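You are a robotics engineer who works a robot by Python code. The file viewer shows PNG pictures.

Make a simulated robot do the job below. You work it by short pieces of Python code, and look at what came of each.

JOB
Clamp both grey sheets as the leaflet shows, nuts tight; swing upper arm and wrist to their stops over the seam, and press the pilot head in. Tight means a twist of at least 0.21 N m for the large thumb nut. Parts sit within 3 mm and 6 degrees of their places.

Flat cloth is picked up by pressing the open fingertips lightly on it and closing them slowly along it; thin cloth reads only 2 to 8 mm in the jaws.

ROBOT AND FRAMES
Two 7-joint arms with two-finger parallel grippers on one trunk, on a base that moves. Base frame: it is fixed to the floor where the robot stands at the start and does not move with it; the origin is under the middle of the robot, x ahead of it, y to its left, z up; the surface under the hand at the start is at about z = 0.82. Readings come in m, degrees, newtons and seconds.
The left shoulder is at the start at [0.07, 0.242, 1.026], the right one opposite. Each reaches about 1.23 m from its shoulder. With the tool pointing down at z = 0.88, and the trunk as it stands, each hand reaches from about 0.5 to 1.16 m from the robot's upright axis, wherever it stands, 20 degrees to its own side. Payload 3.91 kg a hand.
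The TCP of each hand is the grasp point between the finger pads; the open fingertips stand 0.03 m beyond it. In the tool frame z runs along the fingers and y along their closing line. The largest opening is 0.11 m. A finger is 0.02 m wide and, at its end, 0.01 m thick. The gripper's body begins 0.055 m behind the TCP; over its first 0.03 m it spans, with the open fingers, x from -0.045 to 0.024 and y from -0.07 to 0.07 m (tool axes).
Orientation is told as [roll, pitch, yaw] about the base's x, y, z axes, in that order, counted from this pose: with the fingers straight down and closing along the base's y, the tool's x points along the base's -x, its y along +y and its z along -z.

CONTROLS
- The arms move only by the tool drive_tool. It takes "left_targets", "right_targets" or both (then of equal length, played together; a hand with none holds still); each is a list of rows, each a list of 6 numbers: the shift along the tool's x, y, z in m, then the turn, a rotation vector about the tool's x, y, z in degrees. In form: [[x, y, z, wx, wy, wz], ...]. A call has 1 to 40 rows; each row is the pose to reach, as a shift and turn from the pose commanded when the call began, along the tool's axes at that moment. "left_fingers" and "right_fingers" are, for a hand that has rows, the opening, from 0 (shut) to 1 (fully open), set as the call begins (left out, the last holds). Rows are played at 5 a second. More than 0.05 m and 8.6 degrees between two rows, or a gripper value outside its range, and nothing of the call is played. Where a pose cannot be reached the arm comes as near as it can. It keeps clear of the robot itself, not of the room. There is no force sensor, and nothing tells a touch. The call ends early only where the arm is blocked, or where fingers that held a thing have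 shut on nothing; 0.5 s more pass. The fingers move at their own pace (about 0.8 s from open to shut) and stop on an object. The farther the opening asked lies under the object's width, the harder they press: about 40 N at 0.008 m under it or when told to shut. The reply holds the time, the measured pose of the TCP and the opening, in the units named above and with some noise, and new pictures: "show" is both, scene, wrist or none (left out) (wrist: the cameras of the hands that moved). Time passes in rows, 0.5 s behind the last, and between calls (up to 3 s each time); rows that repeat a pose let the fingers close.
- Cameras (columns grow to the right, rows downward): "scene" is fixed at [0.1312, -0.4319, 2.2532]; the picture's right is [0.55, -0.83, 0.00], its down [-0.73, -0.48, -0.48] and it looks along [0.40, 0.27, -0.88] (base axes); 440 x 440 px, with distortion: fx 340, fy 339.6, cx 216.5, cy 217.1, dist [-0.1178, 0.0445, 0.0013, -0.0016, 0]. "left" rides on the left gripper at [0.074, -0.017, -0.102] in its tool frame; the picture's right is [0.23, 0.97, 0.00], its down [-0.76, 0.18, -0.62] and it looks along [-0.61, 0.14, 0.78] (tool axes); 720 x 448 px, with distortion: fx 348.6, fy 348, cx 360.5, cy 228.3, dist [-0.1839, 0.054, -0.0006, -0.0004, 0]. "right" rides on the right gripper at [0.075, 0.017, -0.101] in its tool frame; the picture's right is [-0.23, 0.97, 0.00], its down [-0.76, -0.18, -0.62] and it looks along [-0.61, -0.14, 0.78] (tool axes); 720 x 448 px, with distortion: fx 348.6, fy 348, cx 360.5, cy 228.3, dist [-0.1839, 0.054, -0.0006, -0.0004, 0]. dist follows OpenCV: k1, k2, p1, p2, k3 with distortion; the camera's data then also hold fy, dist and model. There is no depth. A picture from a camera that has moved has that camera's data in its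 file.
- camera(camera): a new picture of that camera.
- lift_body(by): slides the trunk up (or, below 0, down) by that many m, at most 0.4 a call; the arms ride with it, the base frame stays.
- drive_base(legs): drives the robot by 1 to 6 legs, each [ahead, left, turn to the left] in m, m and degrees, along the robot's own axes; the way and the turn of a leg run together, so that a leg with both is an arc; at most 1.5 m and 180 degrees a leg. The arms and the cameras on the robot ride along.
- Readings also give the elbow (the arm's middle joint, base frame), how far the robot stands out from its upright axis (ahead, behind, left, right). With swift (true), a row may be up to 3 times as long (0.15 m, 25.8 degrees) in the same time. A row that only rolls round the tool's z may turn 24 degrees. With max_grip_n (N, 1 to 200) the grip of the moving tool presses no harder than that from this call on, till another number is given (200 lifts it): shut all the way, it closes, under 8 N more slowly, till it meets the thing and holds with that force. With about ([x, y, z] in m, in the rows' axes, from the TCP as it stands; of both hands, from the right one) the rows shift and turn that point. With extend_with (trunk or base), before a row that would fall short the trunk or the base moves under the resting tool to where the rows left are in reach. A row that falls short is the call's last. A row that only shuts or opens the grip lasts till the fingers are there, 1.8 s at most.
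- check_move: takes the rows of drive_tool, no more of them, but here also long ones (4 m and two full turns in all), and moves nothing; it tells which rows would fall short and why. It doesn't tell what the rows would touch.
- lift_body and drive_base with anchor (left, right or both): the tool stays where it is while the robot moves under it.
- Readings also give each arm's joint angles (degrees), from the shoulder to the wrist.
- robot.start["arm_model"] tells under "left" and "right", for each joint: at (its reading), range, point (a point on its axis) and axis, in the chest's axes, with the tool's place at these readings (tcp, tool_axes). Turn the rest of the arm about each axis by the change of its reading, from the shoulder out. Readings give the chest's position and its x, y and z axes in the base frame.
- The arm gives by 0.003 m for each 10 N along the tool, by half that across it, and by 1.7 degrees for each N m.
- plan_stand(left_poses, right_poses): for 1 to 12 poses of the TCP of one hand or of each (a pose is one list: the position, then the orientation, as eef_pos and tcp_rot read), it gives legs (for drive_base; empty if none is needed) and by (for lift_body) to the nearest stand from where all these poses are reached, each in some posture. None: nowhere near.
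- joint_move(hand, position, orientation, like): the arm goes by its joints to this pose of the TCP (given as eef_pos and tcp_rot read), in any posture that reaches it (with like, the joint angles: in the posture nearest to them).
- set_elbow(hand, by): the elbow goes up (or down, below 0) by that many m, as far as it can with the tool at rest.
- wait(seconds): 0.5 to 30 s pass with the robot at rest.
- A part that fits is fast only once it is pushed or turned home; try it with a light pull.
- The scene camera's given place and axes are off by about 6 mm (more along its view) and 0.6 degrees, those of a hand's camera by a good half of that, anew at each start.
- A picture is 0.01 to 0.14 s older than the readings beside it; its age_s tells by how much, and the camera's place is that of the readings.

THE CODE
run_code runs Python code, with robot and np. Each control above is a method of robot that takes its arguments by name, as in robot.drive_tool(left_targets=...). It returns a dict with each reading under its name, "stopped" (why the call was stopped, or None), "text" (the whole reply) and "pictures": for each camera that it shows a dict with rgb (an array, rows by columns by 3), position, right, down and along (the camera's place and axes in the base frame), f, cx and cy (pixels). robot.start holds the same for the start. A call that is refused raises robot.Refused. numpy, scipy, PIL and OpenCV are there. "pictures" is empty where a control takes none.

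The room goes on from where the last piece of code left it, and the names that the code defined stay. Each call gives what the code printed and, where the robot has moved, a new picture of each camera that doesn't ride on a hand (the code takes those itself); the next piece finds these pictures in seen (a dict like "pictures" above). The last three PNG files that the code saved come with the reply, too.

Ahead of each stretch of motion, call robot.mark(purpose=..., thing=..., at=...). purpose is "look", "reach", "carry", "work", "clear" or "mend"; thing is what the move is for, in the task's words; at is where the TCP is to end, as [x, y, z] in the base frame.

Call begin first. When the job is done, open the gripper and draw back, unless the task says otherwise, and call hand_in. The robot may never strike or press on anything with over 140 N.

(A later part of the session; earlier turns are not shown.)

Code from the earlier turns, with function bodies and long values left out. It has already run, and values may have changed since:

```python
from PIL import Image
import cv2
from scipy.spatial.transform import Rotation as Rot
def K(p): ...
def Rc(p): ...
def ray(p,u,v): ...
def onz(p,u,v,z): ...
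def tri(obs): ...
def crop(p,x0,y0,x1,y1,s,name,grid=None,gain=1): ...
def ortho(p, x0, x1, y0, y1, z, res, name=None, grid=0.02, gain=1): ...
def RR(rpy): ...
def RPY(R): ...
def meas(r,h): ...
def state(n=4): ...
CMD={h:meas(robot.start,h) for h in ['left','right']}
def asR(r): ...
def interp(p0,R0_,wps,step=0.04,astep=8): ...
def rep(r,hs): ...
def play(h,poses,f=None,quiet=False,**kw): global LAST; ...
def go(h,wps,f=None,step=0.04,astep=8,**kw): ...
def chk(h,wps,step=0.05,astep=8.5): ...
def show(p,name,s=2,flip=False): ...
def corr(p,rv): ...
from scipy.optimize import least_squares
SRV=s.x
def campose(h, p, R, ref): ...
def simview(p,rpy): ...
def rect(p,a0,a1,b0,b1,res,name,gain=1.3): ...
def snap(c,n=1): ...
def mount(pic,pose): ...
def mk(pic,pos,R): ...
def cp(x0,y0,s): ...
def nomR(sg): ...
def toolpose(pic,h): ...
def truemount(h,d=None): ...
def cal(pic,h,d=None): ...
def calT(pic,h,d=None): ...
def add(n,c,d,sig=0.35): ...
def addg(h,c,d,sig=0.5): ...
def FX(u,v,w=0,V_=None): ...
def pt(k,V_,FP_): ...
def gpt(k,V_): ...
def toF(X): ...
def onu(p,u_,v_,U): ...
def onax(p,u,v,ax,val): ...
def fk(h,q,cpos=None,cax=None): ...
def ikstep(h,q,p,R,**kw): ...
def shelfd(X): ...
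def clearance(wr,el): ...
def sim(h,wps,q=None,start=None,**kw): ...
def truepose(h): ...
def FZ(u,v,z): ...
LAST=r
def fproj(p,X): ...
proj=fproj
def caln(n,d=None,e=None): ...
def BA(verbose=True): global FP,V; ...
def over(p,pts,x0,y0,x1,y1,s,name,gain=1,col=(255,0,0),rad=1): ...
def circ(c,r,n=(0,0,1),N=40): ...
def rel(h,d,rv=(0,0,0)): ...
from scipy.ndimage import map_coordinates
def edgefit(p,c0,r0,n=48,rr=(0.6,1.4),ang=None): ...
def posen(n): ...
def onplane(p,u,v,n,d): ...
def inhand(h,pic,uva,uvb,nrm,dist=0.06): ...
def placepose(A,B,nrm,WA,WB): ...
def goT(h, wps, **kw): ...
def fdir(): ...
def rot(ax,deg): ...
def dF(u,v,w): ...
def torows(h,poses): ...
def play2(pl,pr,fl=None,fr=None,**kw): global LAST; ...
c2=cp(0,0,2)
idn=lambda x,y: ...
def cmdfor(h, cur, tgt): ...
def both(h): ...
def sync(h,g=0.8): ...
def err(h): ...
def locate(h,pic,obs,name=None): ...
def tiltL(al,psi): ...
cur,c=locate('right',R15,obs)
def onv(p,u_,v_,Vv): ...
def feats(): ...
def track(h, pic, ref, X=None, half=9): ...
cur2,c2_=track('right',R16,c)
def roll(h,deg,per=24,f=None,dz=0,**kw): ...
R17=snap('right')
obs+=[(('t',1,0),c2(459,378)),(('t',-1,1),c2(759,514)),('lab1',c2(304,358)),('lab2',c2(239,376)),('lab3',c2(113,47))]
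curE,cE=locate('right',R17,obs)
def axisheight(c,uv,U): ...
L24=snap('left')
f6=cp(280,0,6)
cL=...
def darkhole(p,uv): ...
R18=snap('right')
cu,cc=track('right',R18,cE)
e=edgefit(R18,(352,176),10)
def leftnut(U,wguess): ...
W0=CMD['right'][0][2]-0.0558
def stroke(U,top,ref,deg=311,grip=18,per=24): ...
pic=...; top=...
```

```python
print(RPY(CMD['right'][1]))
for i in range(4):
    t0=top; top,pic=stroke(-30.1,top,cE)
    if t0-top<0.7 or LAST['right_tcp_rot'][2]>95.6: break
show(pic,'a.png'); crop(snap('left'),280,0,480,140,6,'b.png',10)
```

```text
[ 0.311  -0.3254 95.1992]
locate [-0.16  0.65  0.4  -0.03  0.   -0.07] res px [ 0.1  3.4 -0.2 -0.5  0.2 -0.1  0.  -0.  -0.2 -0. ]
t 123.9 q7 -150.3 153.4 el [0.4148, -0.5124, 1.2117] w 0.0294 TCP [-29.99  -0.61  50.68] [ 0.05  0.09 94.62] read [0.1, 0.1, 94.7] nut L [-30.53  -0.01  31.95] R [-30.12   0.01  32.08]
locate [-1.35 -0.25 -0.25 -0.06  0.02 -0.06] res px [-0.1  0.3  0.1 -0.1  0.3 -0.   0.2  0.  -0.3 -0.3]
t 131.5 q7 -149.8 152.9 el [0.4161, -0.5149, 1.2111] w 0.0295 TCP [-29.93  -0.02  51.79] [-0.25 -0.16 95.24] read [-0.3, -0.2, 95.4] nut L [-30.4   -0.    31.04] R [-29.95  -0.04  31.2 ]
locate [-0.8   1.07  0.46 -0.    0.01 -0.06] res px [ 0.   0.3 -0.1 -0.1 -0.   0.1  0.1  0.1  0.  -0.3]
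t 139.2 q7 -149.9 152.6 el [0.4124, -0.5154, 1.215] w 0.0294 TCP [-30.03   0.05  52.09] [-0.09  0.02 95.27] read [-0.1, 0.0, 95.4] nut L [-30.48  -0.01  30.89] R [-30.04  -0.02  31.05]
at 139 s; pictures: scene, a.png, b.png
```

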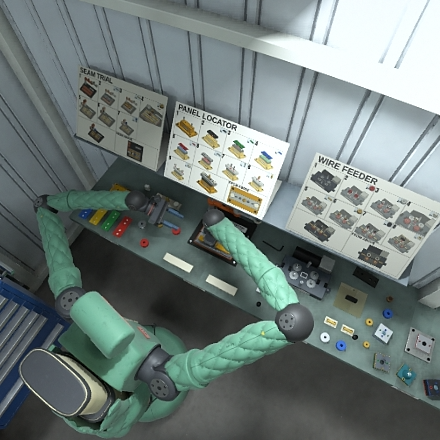

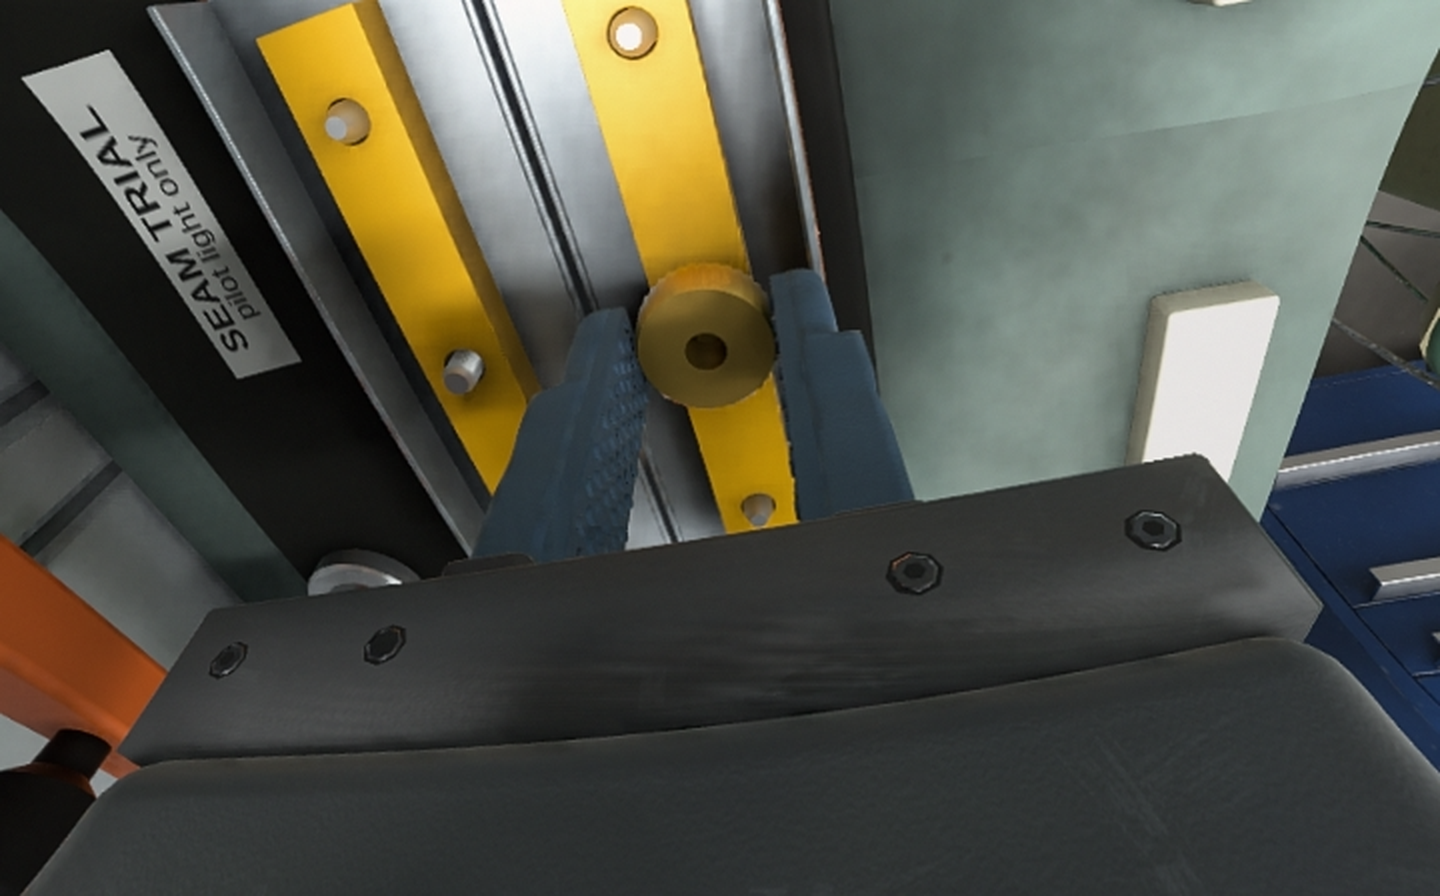

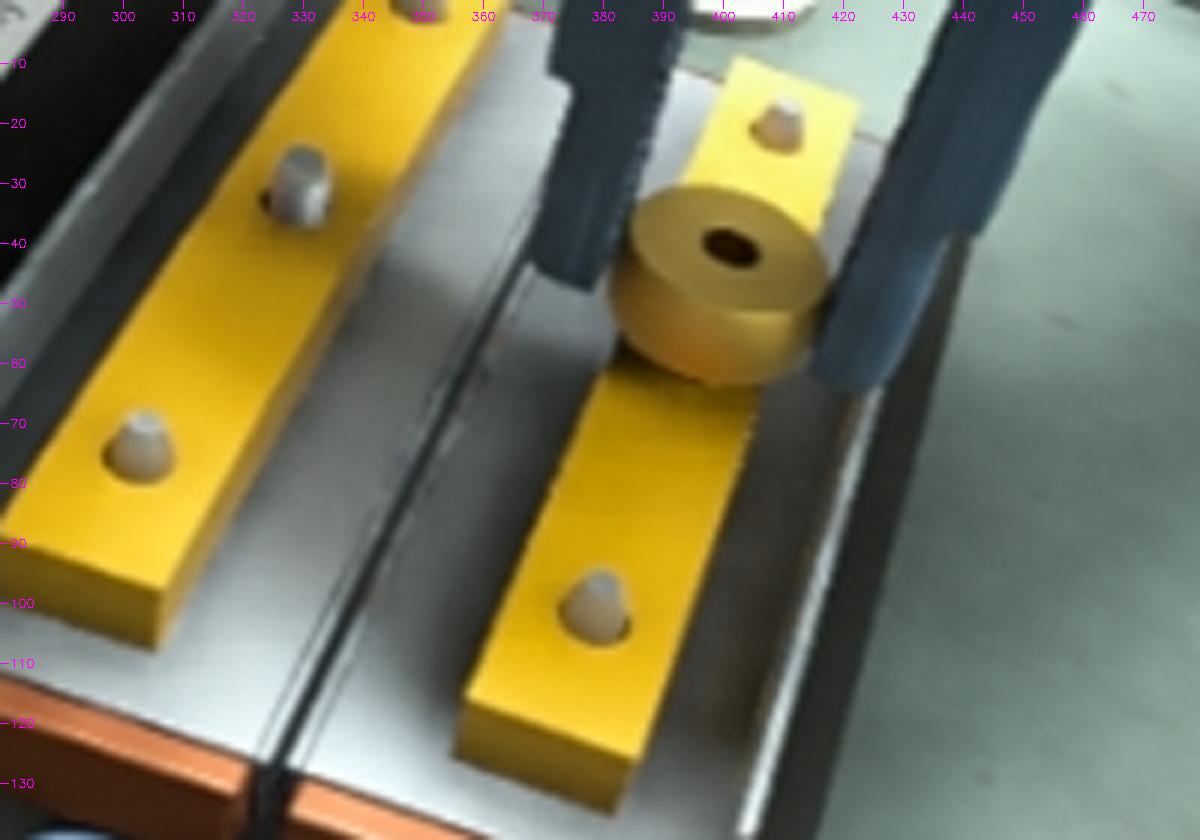

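```python
def look(U,top,ref):
    pic=snap('right'); cu,cc=track('right',pic,ref); e=edgefit(pic,proj(cc,FX(U,0,top))[0],10)
    print('q7',LAST['right_joint angles'][6],'w',LAST['right_width'],'TCP',toF(cu[0]).round(2),RPY(cu[1]).round(2),'cmd',RPY(CMD['right'][1]).round(2),'read',LAST['right_tcp_rot'],'nut L',leftnut(U,top)[0],'R',axisheight(cc,e[0],U).round(2))
    return pic,cu,cc
r=roll('right',14,4.7,f=0,max_grip_n=30); pic,cu,cc=look(-30.1,31,cE)
robot.mark(purpose='clear',thing='large thumb nut',at=FX(-30.1,0,70).tolist())
r=go('right',[CMD['right']],f=0.04); pic,cu,cc=look(-30.1,31,cc)
crop(snap('left'),360,10,450,90,10,'b.png',10,1.3)
```

```text
right t 140.1 pos [ 0.6348 -0.0744  0.899 ] rot [0.2, -0.1, 81.4] w 0.0289 err mm [-0.2  0.6 -3.3] deg [-0.2 -0.2  0.2] 
   q [-45.4, 146.4, 60.1, 116.1, -57.7, 73.8, 166.6] elbow [0.4116, -0.5176, 1.2114] chest [0.0075, 0.001, 0.8966]
locate [-0.06  0.5   0.53 -0.02  0.02  0.02] res px [-0.1  0.2  0.2 -0.   0.1  0.  -0.1 -0.2]
q7 166.6 w 0.0289 TCP [-29.66  -0.61  51.84] [ 0.19 -0.1  81.42] cmd [ 0.38 -0.24 81.2 ] read [0.2, -0.1, 81.4] nut L [-30.41  -0.    31.05] R [-29.72  -0.21  30.82]
right t 140.9 pos [ 0.6335 -0.0749  0.9   ] rot [0.3, -0.1, 81.3] w 0.0397 err mm [-1.5  0.1 -2.3] deg [-0.2 -0.1  0.1] 
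   q [-45.3, 146.4, 60.0, 116.1, -57.7, 73.9, 166.7] elbow [0.417, -0.5144, 1.2149] chest [0.0071, 0.0012, 0.8965]
locate [ 0.04  0.21 -0.11 -0.04 -0.   -0.  ] res px [ 0.1  0.   0.   0.   0.1 -0.2  0.  -0.2 -0.2  0.2]
q7 166.7 w 0.0397 TCP [-30.47  -0.84  51.61] [ 0.2  -0.01 81.26] cmd [ 0.38 -0.24 81.2 ] read [0.3, -0.1, 81.3] nut L [-30.45  -0.    31.02] R [-29.72  -0.21  30.92]
at 141 s; pictures: scene, b.png
```

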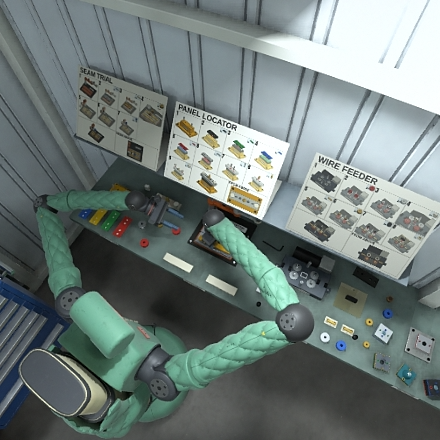

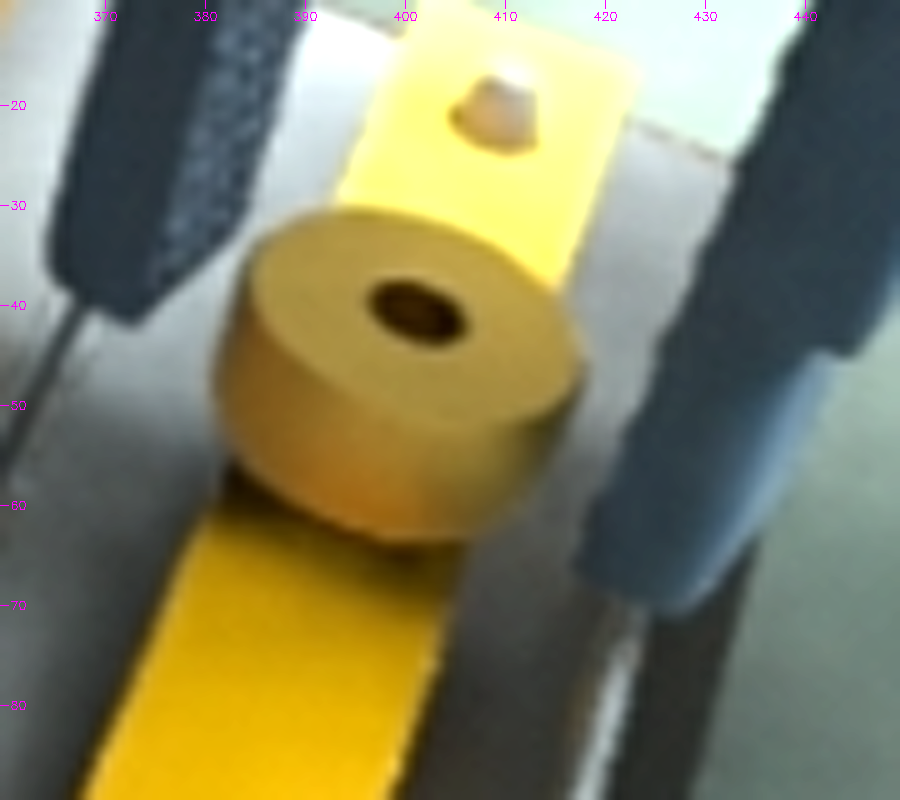

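```python
pa=dict(pic); pa['rgb']=np.array(Image.open('a.png').resize((720,448),Image.LANCZOS)); PA=pa
def nutview(p,zt):
    T=calT(p,'right'); e=edgefit(p,(352,175),10); n=onax(T,*e[0],2,zt)
    im=ortho(T,n[0]-0.018,n[0]+0.026,n[1]-0.02,n[1]+0.02,zt,0.00006,grid=0).astype(float)
    g=im[...,0]; h=g-cv2.GaussianBlur(g,(0,0),22)
    return np.vstack([im.astype(np.uint8),np.repeat(np.clip(128+h*14,0,255).astype(np.uint8)[...,None],3,2)])
Image.fromarray(np.hstack([nutview(pa,0.021),nutview(pic,0.0207)])).save('c.png')
```

```text
at 141 s; pictures: c.png
```

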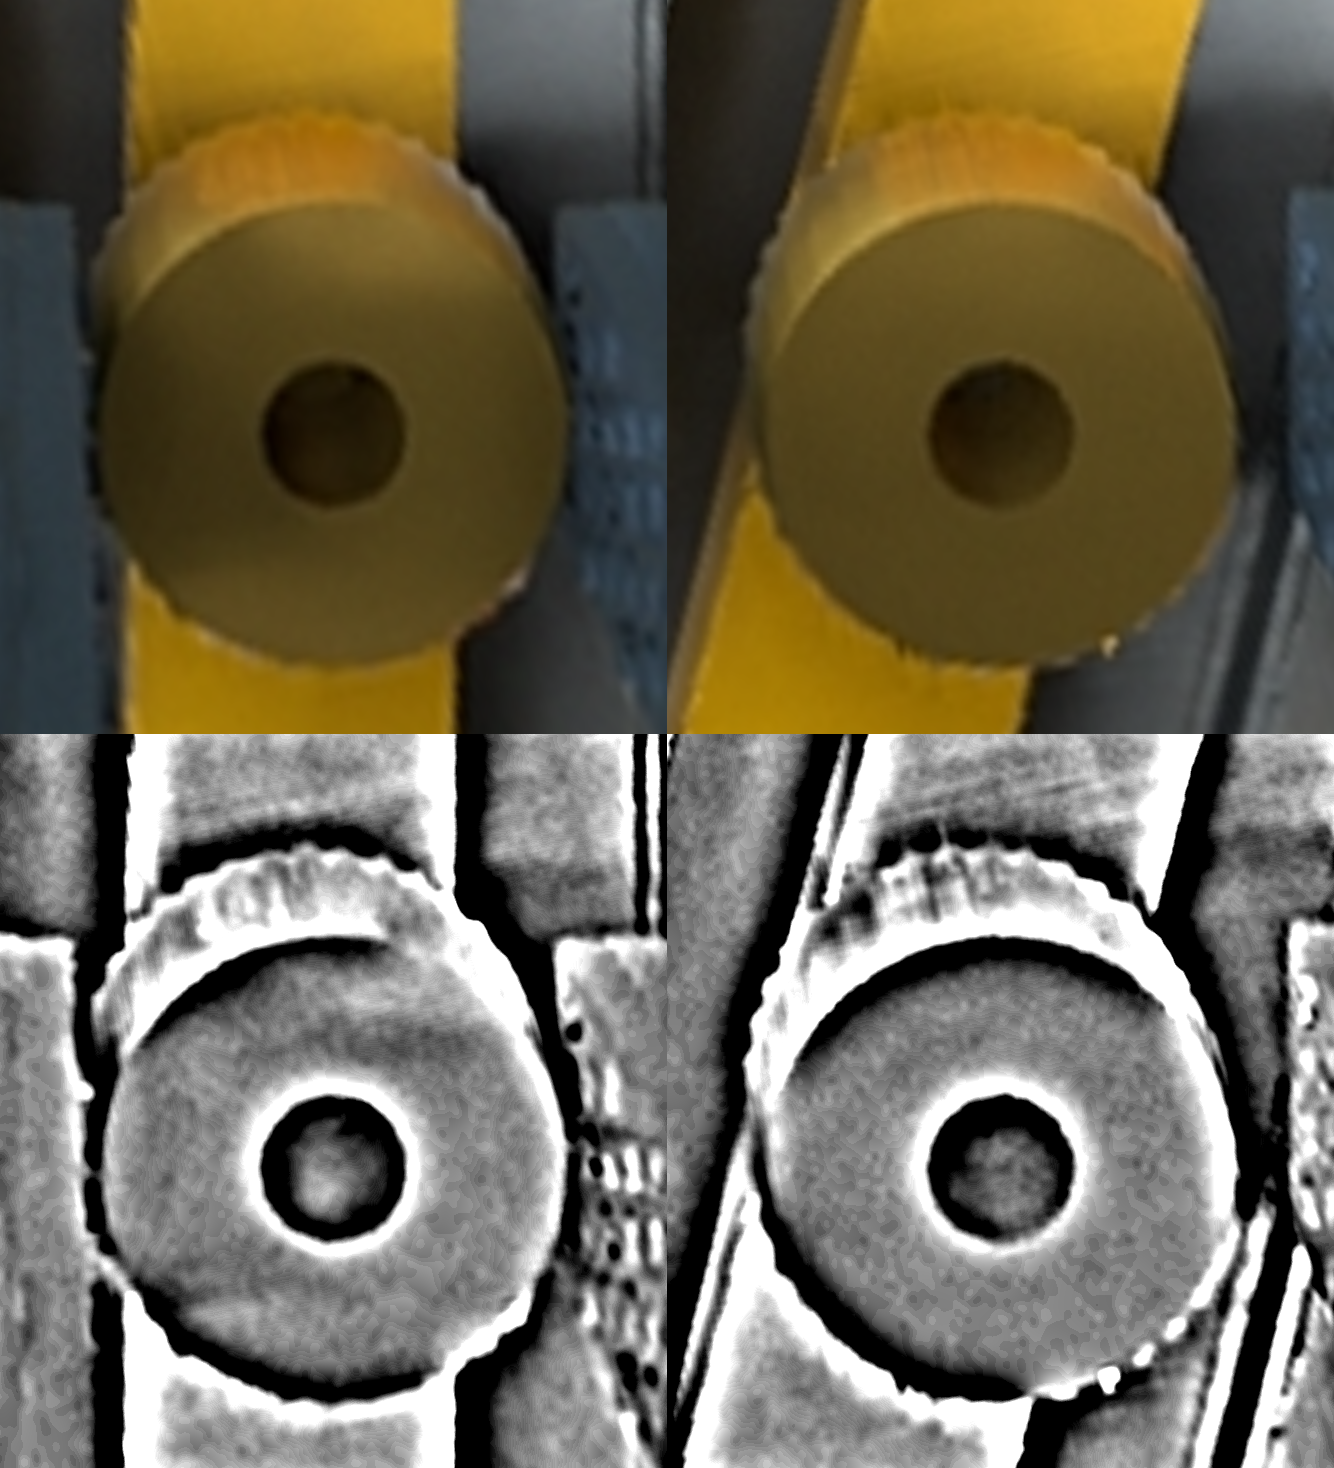

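```python
def phase(p,zt):
    T=calT(p,'right'); e=edgefit(p,(352,175),10); n=onax(T,*e[0],2,zt)
    th=np.radians(np.arange(-50,50,0.25)); rs=np.arange(0.0138,0.0158,0.0002)
    X=np.stack([n[0]+np.outer(rs,np.cos(th)),n[1]+np.outer(rs,np.sin(th)),np.full((len(rs),len(th)),zt+0.0112)],-1).reshape(-1,3)
    uv=proj(T,X); g=map_coordinates(p['rgb'][...,0].astype(float),[uv[:,1],uv[:,0]],order=3).reshape(len(rs),-1).mean(0)
    from scipy.ndimage import gaussian_filter1d
    g=(g-gaussian_filter1d(g,20))*np.hanning(len(g))
    amp={N:np.sum(g*np.exp(1j*N*th)) for N in (36,38,40,42,44,48)}
    return {N:(round(abs(a)),round(float(np.degrees(np.angle(a))/N),2)) for N,a in amp.items()}
print(phase(PA,0.021),phase(pic,0.0207),sep='\n')
robot.mark(purpose='work',thing='large thumb nut',at=FX(-30.1,0,51).tolist())
r=roll('right',-47); r=go('right',[CMD['right']],f=0,max_grip_n=40); p0,cu,c0_=look(-30.1,31,cE); print(phase(p0,0.0207))
r=roll('right',36,9); p1,cu,c1_=look(-30.1,31,cE); print(phase(p1,0.0207))
r=roll('right',4,2); p2,cu,c1_=look(-30.1,31,cE); print(phase(p2,0.0207))
Image.fromarray(np.hstack([nutview(p1,0.0207),nutview(p2,0.0207)])).save('c.png')
```

```text
{36: (218, 1.44), 38: (184, 1.07), 40: (80, 0.42), 42: (37, -1.55), 44: (26, -1.78), 48: (31, 0.16)}
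{36: (309, -3.04), 38: (227, -2.74), 40: (120, -1.98), 42: (95, -0.82), 44: (92, -0.34), 48: (78, 0.91)}
right t 142.0 pos [ 0.6336 -0.0753  0.9005] rot [0.1, -0.2, 128.4] w 0.0397 err mm [-1.4 -0.3 -1.8] deg [-0.2 -0.1  0.2] 
   q [-51.2, 144.0, 67.3, 116.1, -61.5, 78.9, 122.6] elbow [0.4363, -0.5346, 1.168] chest [0.0071, 0.0011, 0.8962]
right t 142.5 pos [ 0.635  -0.0737  0.8988] rot [0.1, -0.2, 128.5] w 0.0285 err mm [ 0.   1.3 -3.5] deg [-0.2 -0.1  0.3] 
   q [-51.3, 144.0, 67.3, 116.1, -61.5, 78.8, 122.6] elbow [0.4353, -0.5331, 1.1708] chest [0.0075, 0.0012, 0.8961]
locate [-0.29  0.78  0.16  0.01  0.    0.01] res px [-0.   0.2  0.  -0.2]
q7 122.6 w 0.0285 TCP [-29.85   0.38  51.88] [  0.11  -0.22 128.45] cmd [  0.08  -0.44 128.2 ] read [0.1, -0.2, 128.5] nut L [-30.42  -0.    31.23] R [-29.75   0.11  30.47]
{36: (178, 3.78), 38: (133, 3.65), 40: (50, -4.49), 42: (62, -2.81), 44: (54, -3.01), 48: (56, 1.77)}
right t 144.0 pos [ 0.6351 -0.0732  0.8988] rot [0.0, -0.3, 93.1] w 0.0289 err mm [ 0.1  1.8 -3.5] deg [ 0.  -0.3  0.9] 
   q [-46.9, 145.7, 62.1, 116.1, -58.8, 75.1, 155.9] elbow [0.4223, -0.5211, 1.2041] chest [0.0058, 0.0023, 0.8951]
locate [-1.06  0.73  0.7  -0.03  0.   -0.01] res px [ 0.1  0.1 -0.1  0.1  0.2 -0.   0.  -0.  -0.1 -0.1]
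q7 155.9 w 0.0289 TCP [-29.96   0.77  52.02] [ 0.03 -0.3  93.  ] cmd [ 0.33 -0.31 92.2 ] read [0.0, -0.3, 93.1] nut L [-30.54  -0.01  31.04] R [-30.06  -0.01  30.9 ]
{36: (248, 1.45), 38: (214, 1.39), 40: (104, 2.02), 42: (83, 3.34), 44: (63, 3.12), 48: (55, 1.66)}
right t 144.8 pos [ 0.6351 -0.0738  0.8988] rot [-0.1, -0.3, 89.1] w 0.0291 err mm [ 0.1  1.2 -3.5] deg [ 0.  -0.4  0.9] 
   q [-46.1, 145.9, 61.2, 116.2, -58.5, 74.4, 159.6] elbow [0.418, -0.5186, 1.2074] chest [0.0061, 0.0024, 0.8951]
locate [-0.31  0.49  0.74 -0.01  0.    0.01] res px [-0.   0.1  0.3  0.2 -0.  -0.1 -0.1 -0.1]
q7 159.6 w 0.0291 TCP [-29.89   0.16  51.99] [-0.11 -0.25 89.07] cmd [ 0.35 -0.29 88.2 ] read [-0.1, -0.3, 89.1] nut L [-30.5   -0.01  31.14] R [-29.93  -0.07  31.  ]
{36: (150, -1.8), 38: (144, -2.13), 40: (76, -1.99), 42: (37, -0.49), 44: (57, -0.01), 48: (42, -0.18)}
at 145 s; pictures: scene, c.png
```

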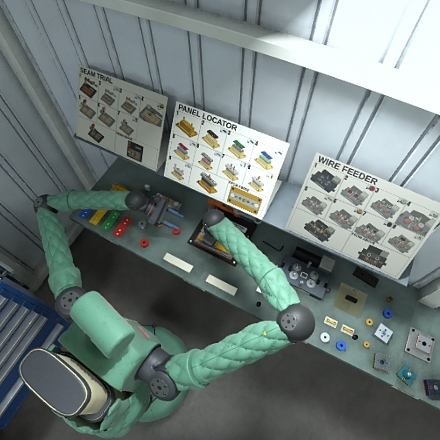

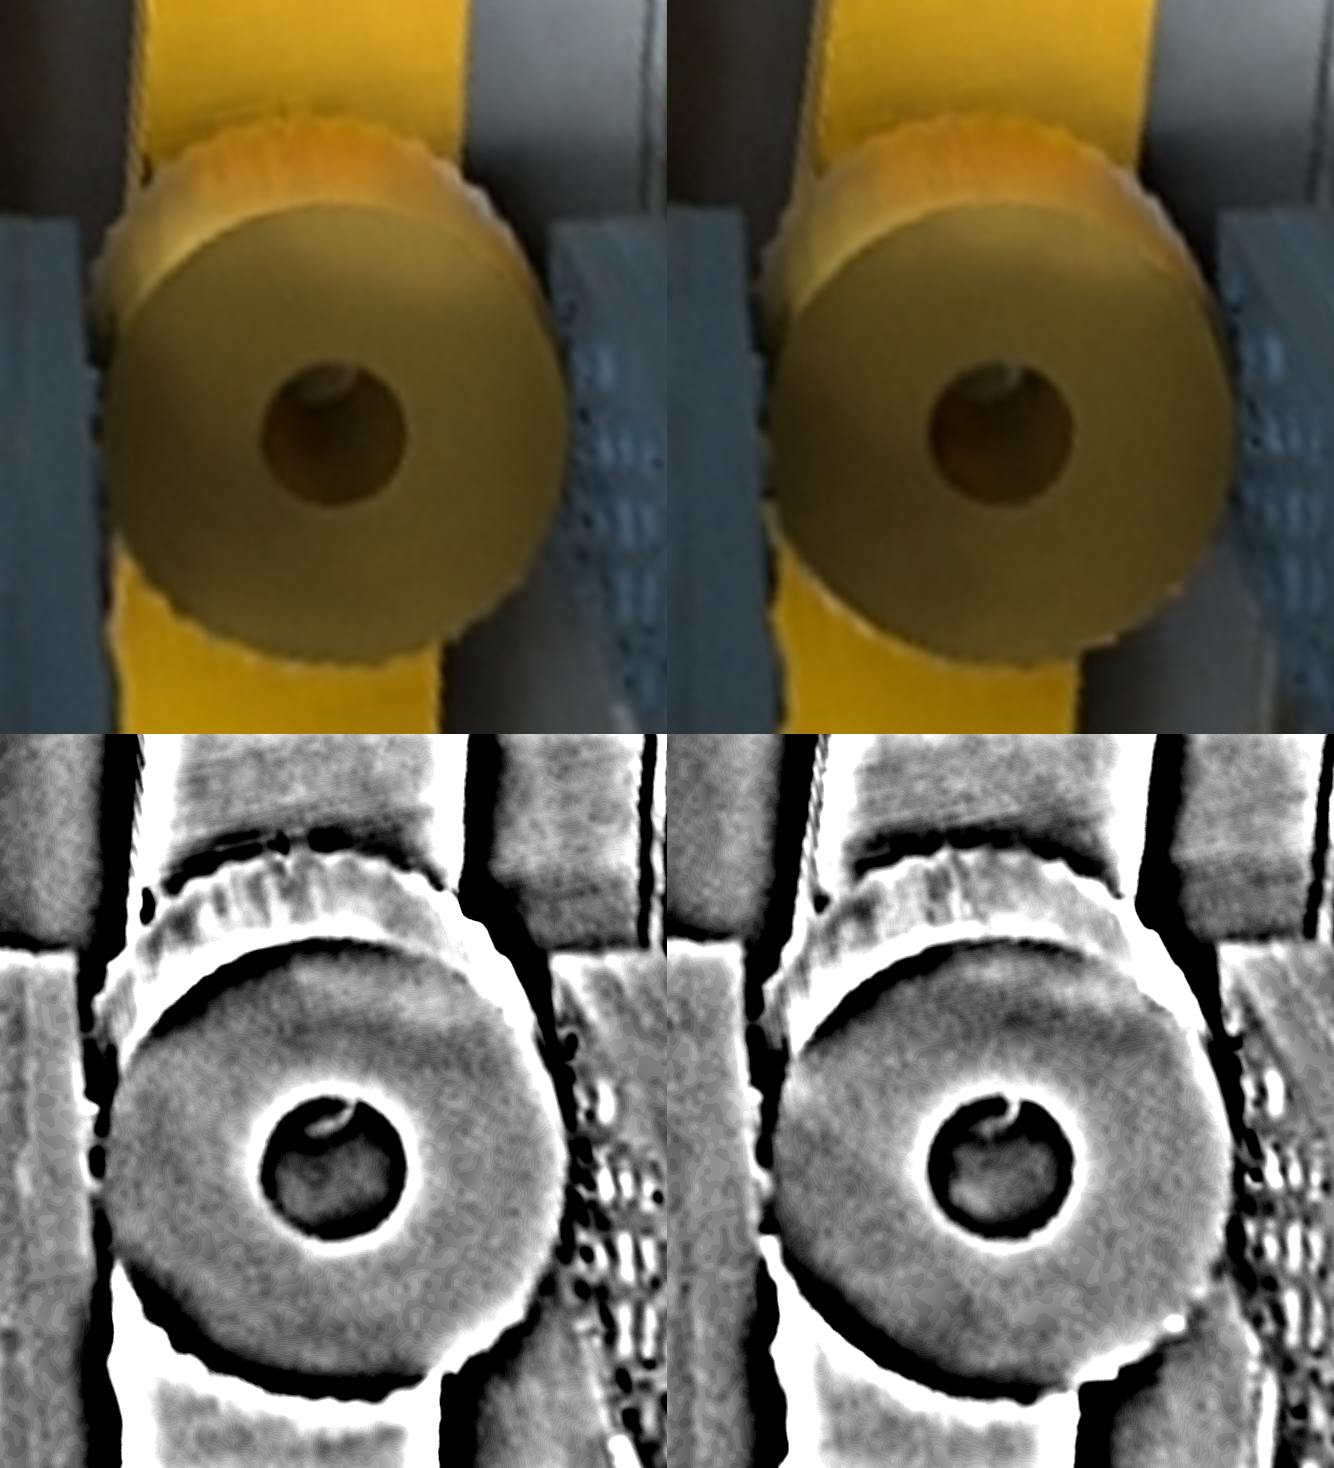

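```python
robot.mark(purpose='clear',thing='large thumb nut',at=FX(-32,0,70).tolist())
r=go('right',[CMD['right']],f=0.044)
r=go('right',[(CMD['right'][0]+dF(-2,0,20),None,0.01)]); sync('right')
N2=np.array([0.6987,-0.8069,0.836])
robot.mark(purpose='reach',thing='large thumb nut',at=(N2+[0,0,0.02]).tolist())
wr=[(FZ(-85,-40,0.932),[0,0,-248]),(FZ(-105,-230,0.935),[0,0,-198]),(FZ(-70,-620,0.925),[0,0,-115]),(N2+[0,0,0.07],[0,0,-90]),(N2+[0,0,0.048],[0,0,-90],0.011)]
r=go('right',wr,step=0.042,astep=8.5); err('right')
R20=snap('right'); show(R20,'a.png')
```

```text
right t 145.5 pos [ 0.6346 -0.0747  0.9001] rot [0.2, 0.2, 88.2] w 0.0441 err mm [-0.4  0.3 -2.2] deg [-0.5 -0.1  0. ] 
   q [-46.0, 146.2, 61.0, 116.1, -58.1, 74.7, 160.2] elbow [0.4185, -0.5187, 1.2108] chest [0.0055, 0.0022, 0.8951]
right t 146.6 pos [ 0.6317 -0.0731  0.919 ] rot [0.2, 0.2, 88.2] w 0.0441 err mm [-1.3  2.  -3.3] deg [-0.5 -0.1  0. ] 
   q [-45.3, 145.9, 62.1, 115.5, -57.0, 76.3, 159.8] elbow [0.4106, -0.5184, 1.2116] chest [0.0062, 0.0007, 0.8968]
sync right [-1.31  1.01 -3.35] [-0.45 -0.15  0.02]
right t 152.5 pos [ 0.7004 -0.8059  0.8838] rot [-0.2, 0.2, -89.8] w 0.0441 err mm [ 1.7  1.  -0.2] deg [0.2 0.2 0.2] 
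   q [-44.7, 104.7, 52.5, 77.1, -81.2, 98.7, -91.3] elbow [0.1993, -0.7559, 0.9979] chest [0.0058, -0.0022, 0.8956]
err right [ 1.12  0.73 -0.6 ] [0.2  0.19 0.09] F [ -33.5 -734.9   35.5] z 0.8834
at 152 s; pictures: scene, a.png
```

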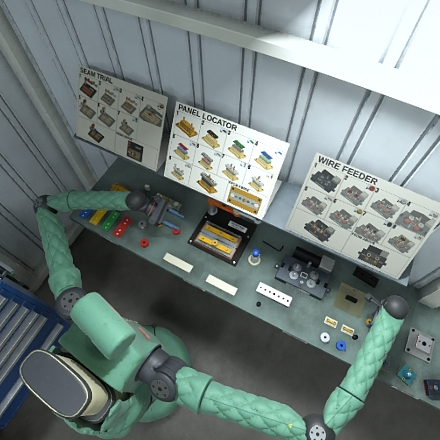

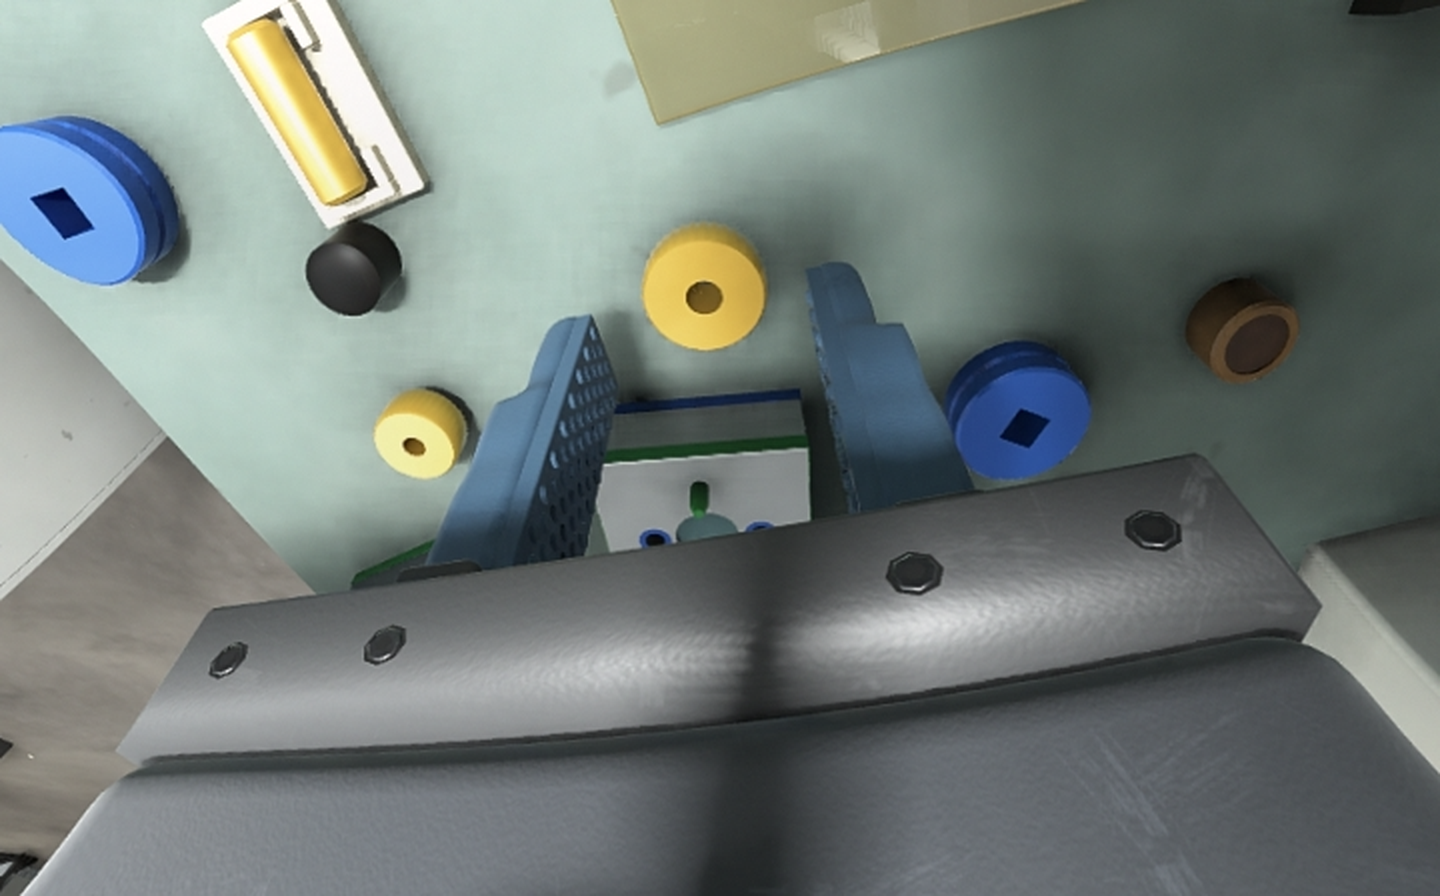

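```python
R20=snap('right'); e=edgefit(R20,c2(704,297),8.7); pR,RR_=both('right'); nrm=RR_.T@[0,0,-1.]; T=calT(R20,'right')
n_t=onplane(T,*e[0],nrm,pR[2]-0.8365); print(e,n_t*1000,np.linalg.norm(onplane(T,*c2(642.5,290),nrm,pR[2]-0.834)-onplane(T,*c2(766,290),nrm,pR[2]-0.834)))
def family(h,p,R,q0,j,vals,**kw):
    for v in vals:
        def f(x):
            q=np.insert(x,j,v); tp,tR,_,_=fk(h,q,**kw); return np.concatenate([p-tp,0.3*Rot.from_matrix(R@tR.T).as_rotvec()])
        s=least_squares(f,np.delete(q0,j)); q0=np.insert(s.x,j,v); pts=fk(h,q0,**kw)[2]
        d=[shelfd(pts[5]+(pts[4]-pts[5])/np.linalg.norm(pts[4]-pts[5])*t) for t in (0,.04,.08,.12,.16,.24)]
        print(q0.round(1),pts[3].round(3),pts[4].round(3),np.round(d),round(s.cost,8))
for dz in [0,-0.07]:
    print(dz); family('right',FX(30,0,55),RR([0,0,-115]),np.array([-46,146,60,110,-58,74,3.]),0,[-35,-45,-55,-63],cpos=np.array(LAST['chest position'])+[0,0,dz])
print('near'); family('right',FX(-30,0,54),RR([0,0,-115]),np.array([-46,146,60,110,-58,74,3.]),0,[-45,-52])
S4=corr(snap('scene'),SRV); pts=fk('right',LAST['right_joint angles'])[2]; w=pR-RR_[:,2]*0.19; d=(pts[4]-pts[5])/np.linalg.norm(pts[4]-pts[5])
over(S4,[circ(w+d*t,0.043,w+d*t-S4['position']) for t in (0,.08,.16,.24)],300,280,430,440,7,'a.png')
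```

```text
((351.61944580078125, 148.4077911376953), (16.459716796875, 18.282438278198242), 92.79009246826172) [ 0.0027 -0.9267 46.9039] 0.029430837256006117
0
[-35.  160.1  40.4 107.1 -41.4  61.9 -14.4] [ 0.388 -0.403  1.304] [ 0.504 -0.3    1.253] [ 64.  46.  41.  57.  81. 132.] 0.0
[-45.  151.7  54.7 107.1 -54.2  71.8  -4.6] [ 0.43  -0.472  1.228] [ 0.535 -0.349  1.199] [ 64.  52.  47.  54.  71. 113.] 0.0
[-55.  147.   67.9 107.1 -62.6  80.8   1.1] [ 0.463 -0.508  1.156] [ 0.558 -0.375  1.147] [ 64.  58.  55.  60.  71. 101.] 0.0
[-63.  145.   78.  107.1 -67.9  87.6   4.2] [ 0.485 -0.523  1.1  ] [ 0.574 -0.386  1.107] [ 64.  62.  63.  69.  78. 103.] 0.0
-0.07
[-35.  156.4  47.3 103.6 -42.8  71.3 -12.8] [ 0.379 -0.434  1.227] [ 0.497 -0.323  1.202] [ 64.  52.  51.  65.  87. 138.] 0.0
[-45.  150.   61.4 103.6 -53.3  80.1  -4.6] [ 0.423 -0.485  1.157] [ 0.529 -0.359  1.151] [ 64.  57.  57.  66.  81. 120.] 0.0
[-55.  146.6  74.6 103.6 -60.9  88.4   0.8] [ 0.46  -0.511  1.089] [ 0.555 -0.378  1.102] [ 64.  63.  66.  74.  85. 116.] 0.0
[-63.  145.4  85.  103.6 -66.   94.9   4. ] [ 0.485 -0.519  1.035] [ 0.573 -0.384  1.064] [ 64.  68.  73.  82.  94. 122.] 0.0
near
[-45.  147.4  58.8 115.  -56.9  73.1   1.9] [ 0.416 -0.507  1.217] [ 0.507 -0.373  1.19 ] [ 78.  81.  89. 102. 117. 152.] 0.0
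[-52.  144.5  67.4 115.  -61.7  79.2   5.6] [ 0.439 -0.529  1.169] [ 0.524 -0.389  1.156] [ 78.  82.  90. 101. 114. 142.] 0.0
at 152 s; pictures: a.png
```

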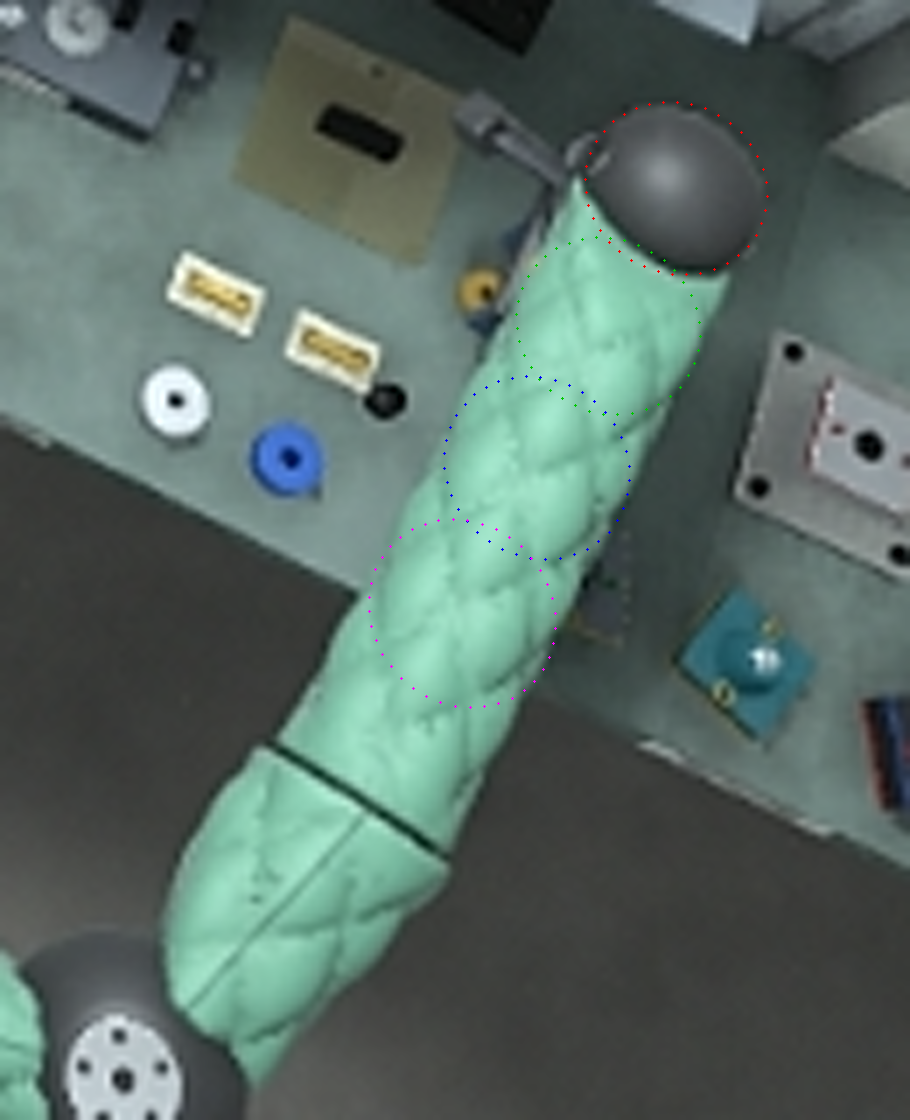

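```python
r=go('right',[(CMD['right'][0]+RR_@n_t+[0,0,0.0195],RR([0,0,-90])@RR_.T@CMD['right'][1])],step=0.009); err('right')
r=go('right',[CMD['right']],f=0,max_grip_n=25); sync('right',0.5)
assert 0.027<r['right_width']<0.032
R21=snap('right'); e=edgefit(R21,(352,176.5),10); print(e,onax(calT(R21,'right'),*e[0],2,0.0195)*1000)
wr=[(CMD['right'][0]+[-0.002,0.003,0.03],None,0.015),(FZ(-65,-660,0.915),[0,0,-75],0.035),(FZ(-105,-420,0.922),[0,0,-33],0.045),(FZ(-100,-160,0.922),[0,0,12],0.045),(FZ(-35,-55,0.915),[0,0,28],0.033),(FZ(18,-15,0.9125),[0,0,35],0.022),(FZ(30,0,0.911),[0,0,35],0.01)]
ck=chk('right',wr+[(FZ(30,0,0.902),[0,0,35]),(FZ(30,0,0.902),[0,0,-115]),(FZ(30,0,0.902),[0,0,-265])])
if ck['text'].startswith('every'):
    robot.mark(purpose='carry',thing='large thumb nut',at=FX(30,0,55).tolist())
    r=go('right',wr,astep=8.5); err('right')
    R22=snap('right'); show(R22,'a.png'); crop(snap('left'),260,0,460,140,6,'b.png',10)
```

```text
right t 153.7 pos [ 0.7004 -0.8057  0.8553] rot [0.3, 0.1, -89.8] w 0.0441 err mm [ 2.8  1.  -1.3] deg [ 0.3 -0.1  0.3] 
   q [-45.4, 103.6, 51.2, 78.6, -81.6, 96.0, -90.9] elbow [0.1925, -0.7602, 0.9915] chest [0.0057, -0.0023, 0.8956]
err right [ 2.49 -0.4  -1.5 ] [ 0.32 -0.17  0.21] F [ -33.3 -735.9    7.2] z 0.8551
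right t 155.0 pos [ 0.7002 -0.8055  0.8553] rot [0.3, 0.0, -89.8] w 0.0292 err mm [ 2.6  1.2 -1.3] deg [ 0.2 -0.1  0.3] 
   q [-45.3, 103.6, 51.1, 78.6, -81.6, 96.0, -90.9] elbow [0.1964, -0.7598, 0.9877] chest [0.0057, -0.0023, 0.8956]
sync right [ 2.28 -0.24 -1.51] [ 0.25 -0.14  0.21]
((352.5586853027344, 178.8251953125), (18.73558807373047, 21.54812240600586), 92.57546997070312) [-0.6729 -0.0856 19.5   ]
Traceback (most recent call last):
  File "code69", line 7, in <module>
    ck=chk('right',wr+[(FZ(30,0,0.902),[0,0,35]),(FZ(30,0,0.902),[0,0,-115]),(FZ(30,0,0.902),[0,0,-265])])
  File "code5", line 42, in chk
    r=robot.check_move(**{h+'_targets':torows(h,ps)}); print(r['text']); return r
Refused: the rows must be a list of 1 to 40 entries
at 155 s; pictures: scene
```

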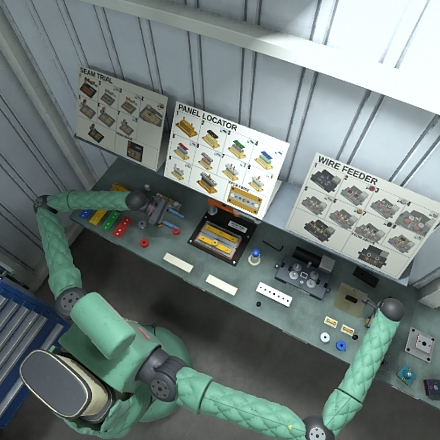

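```python
def chk(h,wps):
    for k in (1,2,3,5,8):
        ps=interp(*CMD[h],[w[:2] for w in wps],0.05*k,8.5*k)
        if len(ps)<=40:break
    r=robot.check_move(**{h+'_targets':torows(h,ps)}); print(r['text']); return r
wr=[(CMD['right'][0]+[-0.002,0.003,0.03],None,0.015),(FZ(-65,-660,0.915),[0,0,-75],0.035),(FZ(-105,-420,0.922),[0,0,-33],0.045),(FZ(-100,-160,0.922),[0,0,12],0.045),(FZ(-35,-70,0.917),[0,0,28],0.03),(FZ(22,-25,0.913),[0,0,35],0.02),(FZ(30,0,0.911),[0,0,35],0.01)]
ck=chk('right',wr+[(FZ(30,0,0.902),[0,0,35]),(FZ(30,0,0.902),[0,0,-115]),(FZ(30,0,0.902),[0,0,-265])])
if ck['text'].startswith('every'):
    robot.mark(purpose='carry',thing='large thumb nut',at=FX(30,0,55).tolist())
    r=go('right',wr,astep=8.5); err('right')
    R22=snap('right'); show(R22,'a.png'); crop(snap('left'),260,0,460,140,6,'b.png',10)
```

```text
every row is in reach
right t 162.0 pos [ 0.6952 -0.0676  0.9097] rot [-0.1, 0.1, 35.0] w 0.0292 err mm [ 0.9  0.9 -1.3] deg [-0.1  0.   0. ] 
   q [-56.2, 145.9, 71.2, 107.8, -63.7, 83.3, -147.4] elbow [0.462, -0.5144, 1.1441] chest [0.0073, 0.0005, 0.8959]
err right [ 0.98  0.15 -1.57] [-0.14 -0.   -0.07] F [31.   0.1 61.6] z 0.9094
at 162 s; pictures: scene, a.png, b.png
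```

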